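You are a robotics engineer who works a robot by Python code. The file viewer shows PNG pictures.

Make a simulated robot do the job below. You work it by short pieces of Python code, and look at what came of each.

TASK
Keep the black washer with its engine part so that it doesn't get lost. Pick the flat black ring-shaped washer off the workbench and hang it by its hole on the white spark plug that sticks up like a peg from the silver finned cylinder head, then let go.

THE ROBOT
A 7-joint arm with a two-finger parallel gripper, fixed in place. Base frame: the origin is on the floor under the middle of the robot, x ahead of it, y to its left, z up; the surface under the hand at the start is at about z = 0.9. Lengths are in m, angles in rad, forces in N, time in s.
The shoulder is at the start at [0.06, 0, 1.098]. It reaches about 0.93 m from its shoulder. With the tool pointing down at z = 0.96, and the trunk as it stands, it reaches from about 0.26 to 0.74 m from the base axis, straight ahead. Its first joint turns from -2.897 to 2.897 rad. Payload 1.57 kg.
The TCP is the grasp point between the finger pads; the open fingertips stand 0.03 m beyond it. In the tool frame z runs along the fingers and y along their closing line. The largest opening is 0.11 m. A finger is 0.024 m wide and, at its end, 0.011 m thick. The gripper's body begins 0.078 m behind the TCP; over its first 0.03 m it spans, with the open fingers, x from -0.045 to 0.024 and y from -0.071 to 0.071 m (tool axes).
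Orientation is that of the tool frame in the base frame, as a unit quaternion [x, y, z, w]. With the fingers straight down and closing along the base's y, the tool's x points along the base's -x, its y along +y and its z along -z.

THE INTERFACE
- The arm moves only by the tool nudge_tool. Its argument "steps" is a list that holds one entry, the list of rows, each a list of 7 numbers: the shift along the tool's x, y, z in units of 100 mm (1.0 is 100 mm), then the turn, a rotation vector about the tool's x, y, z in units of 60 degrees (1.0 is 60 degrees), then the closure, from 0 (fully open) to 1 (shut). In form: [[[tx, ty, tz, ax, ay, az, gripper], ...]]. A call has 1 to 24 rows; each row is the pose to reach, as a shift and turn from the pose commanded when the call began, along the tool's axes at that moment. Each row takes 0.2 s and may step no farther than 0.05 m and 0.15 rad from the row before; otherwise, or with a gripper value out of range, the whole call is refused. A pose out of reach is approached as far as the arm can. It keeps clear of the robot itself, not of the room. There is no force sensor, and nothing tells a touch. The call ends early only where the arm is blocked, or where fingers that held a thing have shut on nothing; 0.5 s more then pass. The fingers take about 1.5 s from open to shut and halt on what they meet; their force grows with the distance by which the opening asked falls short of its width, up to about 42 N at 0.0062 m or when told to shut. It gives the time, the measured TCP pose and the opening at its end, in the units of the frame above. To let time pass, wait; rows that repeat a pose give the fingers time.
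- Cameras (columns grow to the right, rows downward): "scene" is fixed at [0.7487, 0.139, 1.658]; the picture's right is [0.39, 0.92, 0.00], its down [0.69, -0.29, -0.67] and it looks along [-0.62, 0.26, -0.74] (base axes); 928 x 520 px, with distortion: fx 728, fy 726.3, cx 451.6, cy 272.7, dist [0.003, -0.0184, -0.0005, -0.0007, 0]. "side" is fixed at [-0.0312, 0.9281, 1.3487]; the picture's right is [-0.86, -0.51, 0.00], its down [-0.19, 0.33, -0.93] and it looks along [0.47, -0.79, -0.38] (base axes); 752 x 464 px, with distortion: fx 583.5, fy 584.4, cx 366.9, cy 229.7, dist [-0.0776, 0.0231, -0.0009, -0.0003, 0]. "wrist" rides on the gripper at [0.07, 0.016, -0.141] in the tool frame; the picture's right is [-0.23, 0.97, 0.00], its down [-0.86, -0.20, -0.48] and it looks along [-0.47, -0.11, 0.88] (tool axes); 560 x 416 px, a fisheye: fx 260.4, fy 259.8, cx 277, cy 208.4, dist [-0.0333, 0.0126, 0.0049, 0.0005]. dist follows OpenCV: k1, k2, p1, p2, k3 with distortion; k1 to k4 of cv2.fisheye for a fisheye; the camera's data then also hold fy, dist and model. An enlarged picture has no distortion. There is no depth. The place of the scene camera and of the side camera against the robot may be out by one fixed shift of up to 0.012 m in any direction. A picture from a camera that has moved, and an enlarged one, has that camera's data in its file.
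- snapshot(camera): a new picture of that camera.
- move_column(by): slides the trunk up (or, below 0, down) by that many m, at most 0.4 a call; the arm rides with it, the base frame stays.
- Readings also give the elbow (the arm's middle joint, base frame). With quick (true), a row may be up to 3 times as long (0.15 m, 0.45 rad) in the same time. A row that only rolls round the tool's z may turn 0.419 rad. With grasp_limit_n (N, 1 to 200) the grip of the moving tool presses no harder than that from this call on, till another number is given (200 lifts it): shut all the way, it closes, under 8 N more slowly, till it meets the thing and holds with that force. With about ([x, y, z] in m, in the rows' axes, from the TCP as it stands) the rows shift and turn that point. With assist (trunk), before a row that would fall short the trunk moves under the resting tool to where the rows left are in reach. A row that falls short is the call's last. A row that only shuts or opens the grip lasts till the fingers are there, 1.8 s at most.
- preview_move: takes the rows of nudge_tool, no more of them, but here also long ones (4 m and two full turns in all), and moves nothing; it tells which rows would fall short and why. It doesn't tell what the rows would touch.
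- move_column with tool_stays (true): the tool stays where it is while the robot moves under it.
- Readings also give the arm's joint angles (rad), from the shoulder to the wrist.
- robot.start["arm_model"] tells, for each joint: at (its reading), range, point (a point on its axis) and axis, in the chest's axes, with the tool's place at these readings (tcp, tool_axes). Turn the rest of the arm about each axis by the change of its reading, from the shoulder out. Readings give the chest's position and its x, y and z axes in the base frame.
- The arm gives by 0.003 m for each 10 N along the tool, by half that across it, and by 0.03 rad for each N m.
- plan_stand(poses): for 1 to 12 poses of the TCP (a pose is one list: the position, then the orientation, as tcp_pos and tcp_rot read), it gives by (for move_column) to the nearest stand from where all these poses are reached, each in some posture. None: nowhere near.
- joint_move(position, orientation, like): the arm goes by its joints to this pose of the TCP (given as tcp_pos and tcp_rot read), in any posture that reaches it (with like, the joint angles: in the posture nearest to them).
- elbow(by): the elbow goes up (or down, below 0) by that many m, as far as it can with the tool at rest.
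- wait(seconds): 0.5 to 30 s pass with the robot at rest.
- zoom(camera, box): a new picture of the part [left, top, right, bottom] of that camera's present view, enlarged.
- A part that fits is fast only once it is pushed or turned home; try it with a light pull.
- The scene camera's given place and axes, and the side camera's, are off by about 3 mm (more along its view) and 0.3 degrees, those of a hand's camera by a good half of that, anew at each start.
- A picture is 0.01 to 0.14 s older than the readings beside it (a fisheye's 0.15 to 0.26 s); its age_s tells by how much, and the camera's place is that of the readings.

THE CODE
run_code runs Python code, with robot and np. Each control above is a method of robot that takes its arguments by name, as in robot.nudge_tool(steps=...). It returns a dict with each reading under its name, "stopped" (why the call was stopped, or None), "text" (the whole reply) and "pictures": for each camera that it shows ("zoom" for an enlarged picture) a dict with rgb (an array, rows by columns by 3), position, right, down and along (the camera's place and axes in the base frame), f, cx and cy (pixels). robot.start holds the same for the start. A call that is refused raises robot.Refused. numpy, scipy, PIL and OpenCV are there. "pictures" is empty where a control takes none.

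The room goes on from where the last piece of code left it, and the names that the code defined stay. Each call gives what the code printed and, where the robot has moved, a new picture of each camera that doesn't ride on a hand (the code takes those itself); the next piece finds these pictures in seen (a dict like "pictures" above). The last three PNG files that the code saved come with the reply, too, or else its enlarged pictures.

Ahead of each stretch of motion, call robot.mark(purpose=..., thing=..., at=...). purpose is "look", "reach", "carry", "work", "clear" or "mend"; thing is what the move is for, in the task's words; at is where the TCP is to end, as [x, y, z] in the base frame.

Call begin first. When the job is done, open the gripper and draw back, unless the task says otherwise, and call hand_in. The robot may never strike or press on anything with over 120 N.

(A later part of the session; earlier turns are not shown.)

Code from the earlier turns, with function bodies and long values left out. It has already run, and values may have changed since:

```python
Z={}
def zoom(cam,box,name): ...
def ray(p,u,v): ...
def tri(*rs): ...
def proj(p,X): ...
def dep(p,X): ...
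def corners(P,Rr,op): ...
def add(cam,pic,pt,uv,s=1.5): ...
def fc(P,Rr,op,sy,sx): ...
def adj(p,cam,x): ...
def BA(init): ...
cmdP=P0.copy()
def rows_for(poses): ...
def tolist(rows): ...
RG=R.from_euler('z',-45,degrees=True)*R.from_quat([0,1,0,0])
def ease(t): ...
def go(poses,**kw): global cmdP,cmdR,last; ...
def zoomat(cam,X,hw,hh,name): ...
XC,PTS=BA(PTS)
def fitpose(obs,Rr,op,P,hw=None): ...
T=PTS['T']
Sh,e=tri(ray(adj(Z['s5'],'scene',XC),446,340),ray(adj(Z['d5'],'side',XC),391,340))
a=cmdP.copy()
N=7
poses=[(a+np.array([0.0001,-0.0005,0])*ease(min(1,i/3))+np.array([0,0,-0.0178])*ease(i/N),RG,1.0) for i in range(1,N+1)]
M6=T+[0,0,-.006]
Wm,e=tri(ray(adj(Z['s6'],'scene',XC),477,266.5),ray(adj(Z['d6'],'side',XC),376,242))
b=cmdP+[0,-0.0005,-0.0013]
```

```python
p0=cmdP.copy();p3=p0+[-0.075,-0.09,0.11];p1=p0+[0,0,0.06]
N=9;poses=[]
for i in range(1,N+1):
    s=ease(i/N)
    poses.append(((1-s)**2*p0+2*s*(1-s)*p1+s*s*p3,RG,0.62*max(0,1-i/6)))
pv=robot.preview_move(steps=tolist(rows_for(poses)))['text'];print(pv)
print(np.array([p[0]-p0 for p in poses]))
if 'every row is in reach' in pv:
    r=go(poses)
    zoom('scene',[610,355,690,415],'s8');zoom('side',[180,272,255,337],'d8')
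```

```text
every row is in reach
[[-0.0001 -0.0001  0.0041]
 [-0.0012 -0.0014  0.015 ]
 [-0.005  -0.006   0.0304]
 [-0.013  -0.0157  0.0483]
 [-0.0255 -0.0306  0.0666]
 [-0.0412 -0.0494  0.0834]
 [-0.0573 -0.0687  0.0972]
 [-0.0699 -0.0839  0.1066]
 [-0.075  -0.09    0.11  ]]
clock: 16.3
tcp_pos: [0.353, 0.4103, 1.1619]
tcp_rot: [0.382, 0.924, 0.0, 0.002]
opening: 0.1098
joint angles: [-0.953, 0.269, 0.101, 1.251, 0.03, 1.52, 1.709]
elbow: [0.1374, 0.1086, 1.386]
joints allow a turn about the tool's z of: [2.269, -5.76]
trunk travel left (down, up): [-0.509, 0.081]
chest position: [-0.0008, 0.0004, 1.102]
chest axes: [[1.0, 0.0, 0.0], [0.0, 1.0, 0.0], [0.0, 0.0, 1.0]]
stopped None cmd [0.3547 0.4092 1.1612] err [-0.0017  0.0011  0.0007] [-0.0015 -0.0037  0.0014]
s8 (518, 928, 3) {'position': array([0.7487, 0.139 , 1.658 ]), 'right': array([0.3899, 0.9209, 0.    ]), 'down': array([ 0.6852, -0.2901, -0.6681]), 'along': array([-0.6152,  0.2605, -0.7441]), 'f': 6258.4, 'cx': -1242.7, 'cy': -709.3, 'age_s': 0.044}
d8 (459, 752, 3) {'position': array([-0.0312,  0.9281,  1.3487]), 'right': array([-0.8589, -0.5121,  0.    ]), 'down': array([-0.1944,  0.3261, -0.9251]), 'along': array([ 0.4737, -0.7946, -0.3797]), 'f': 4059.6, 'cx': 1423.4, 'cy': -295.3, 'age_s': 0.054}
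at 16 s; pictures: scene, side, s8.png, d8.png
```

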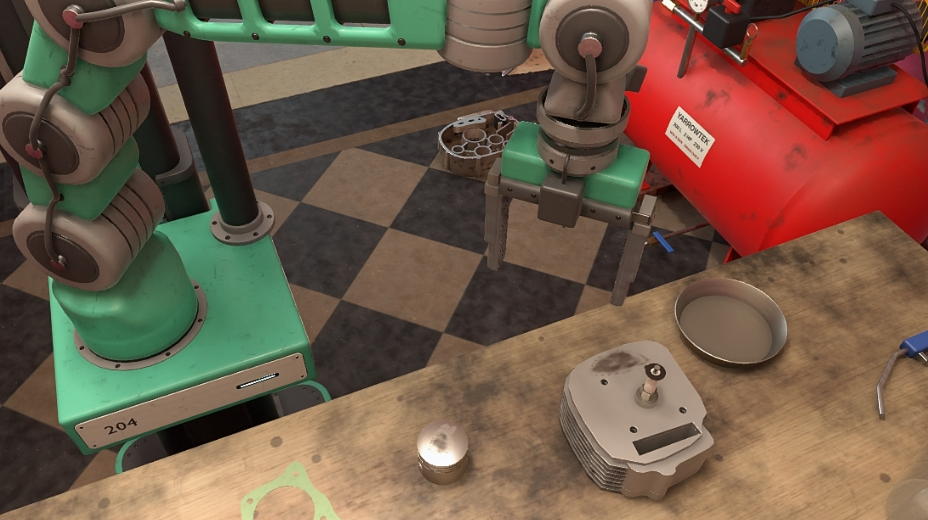

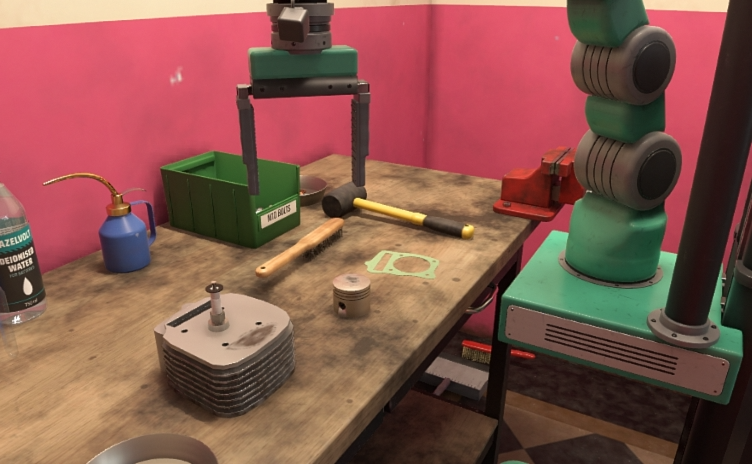

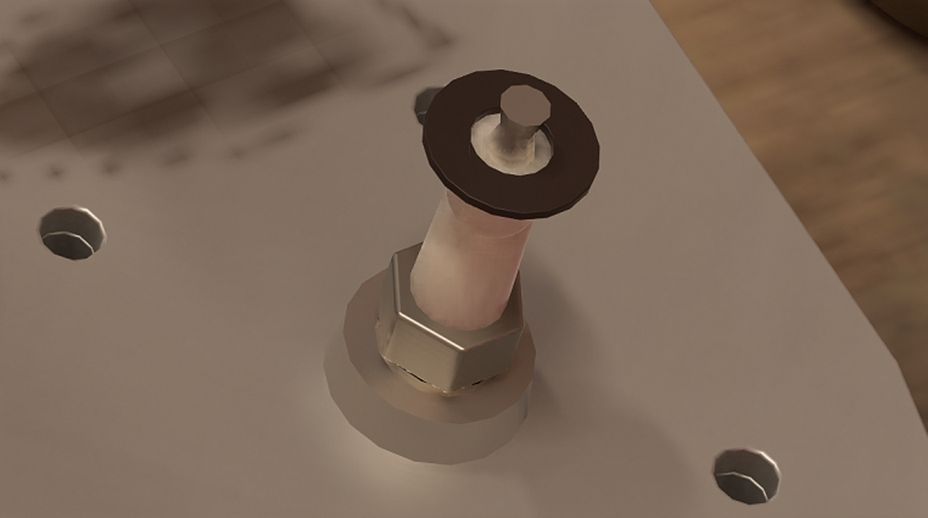

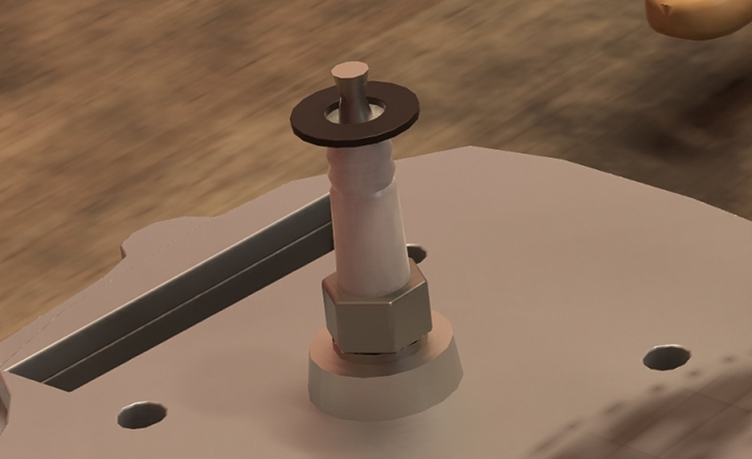

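Request:
hand_in()

```text
Handed in.
```

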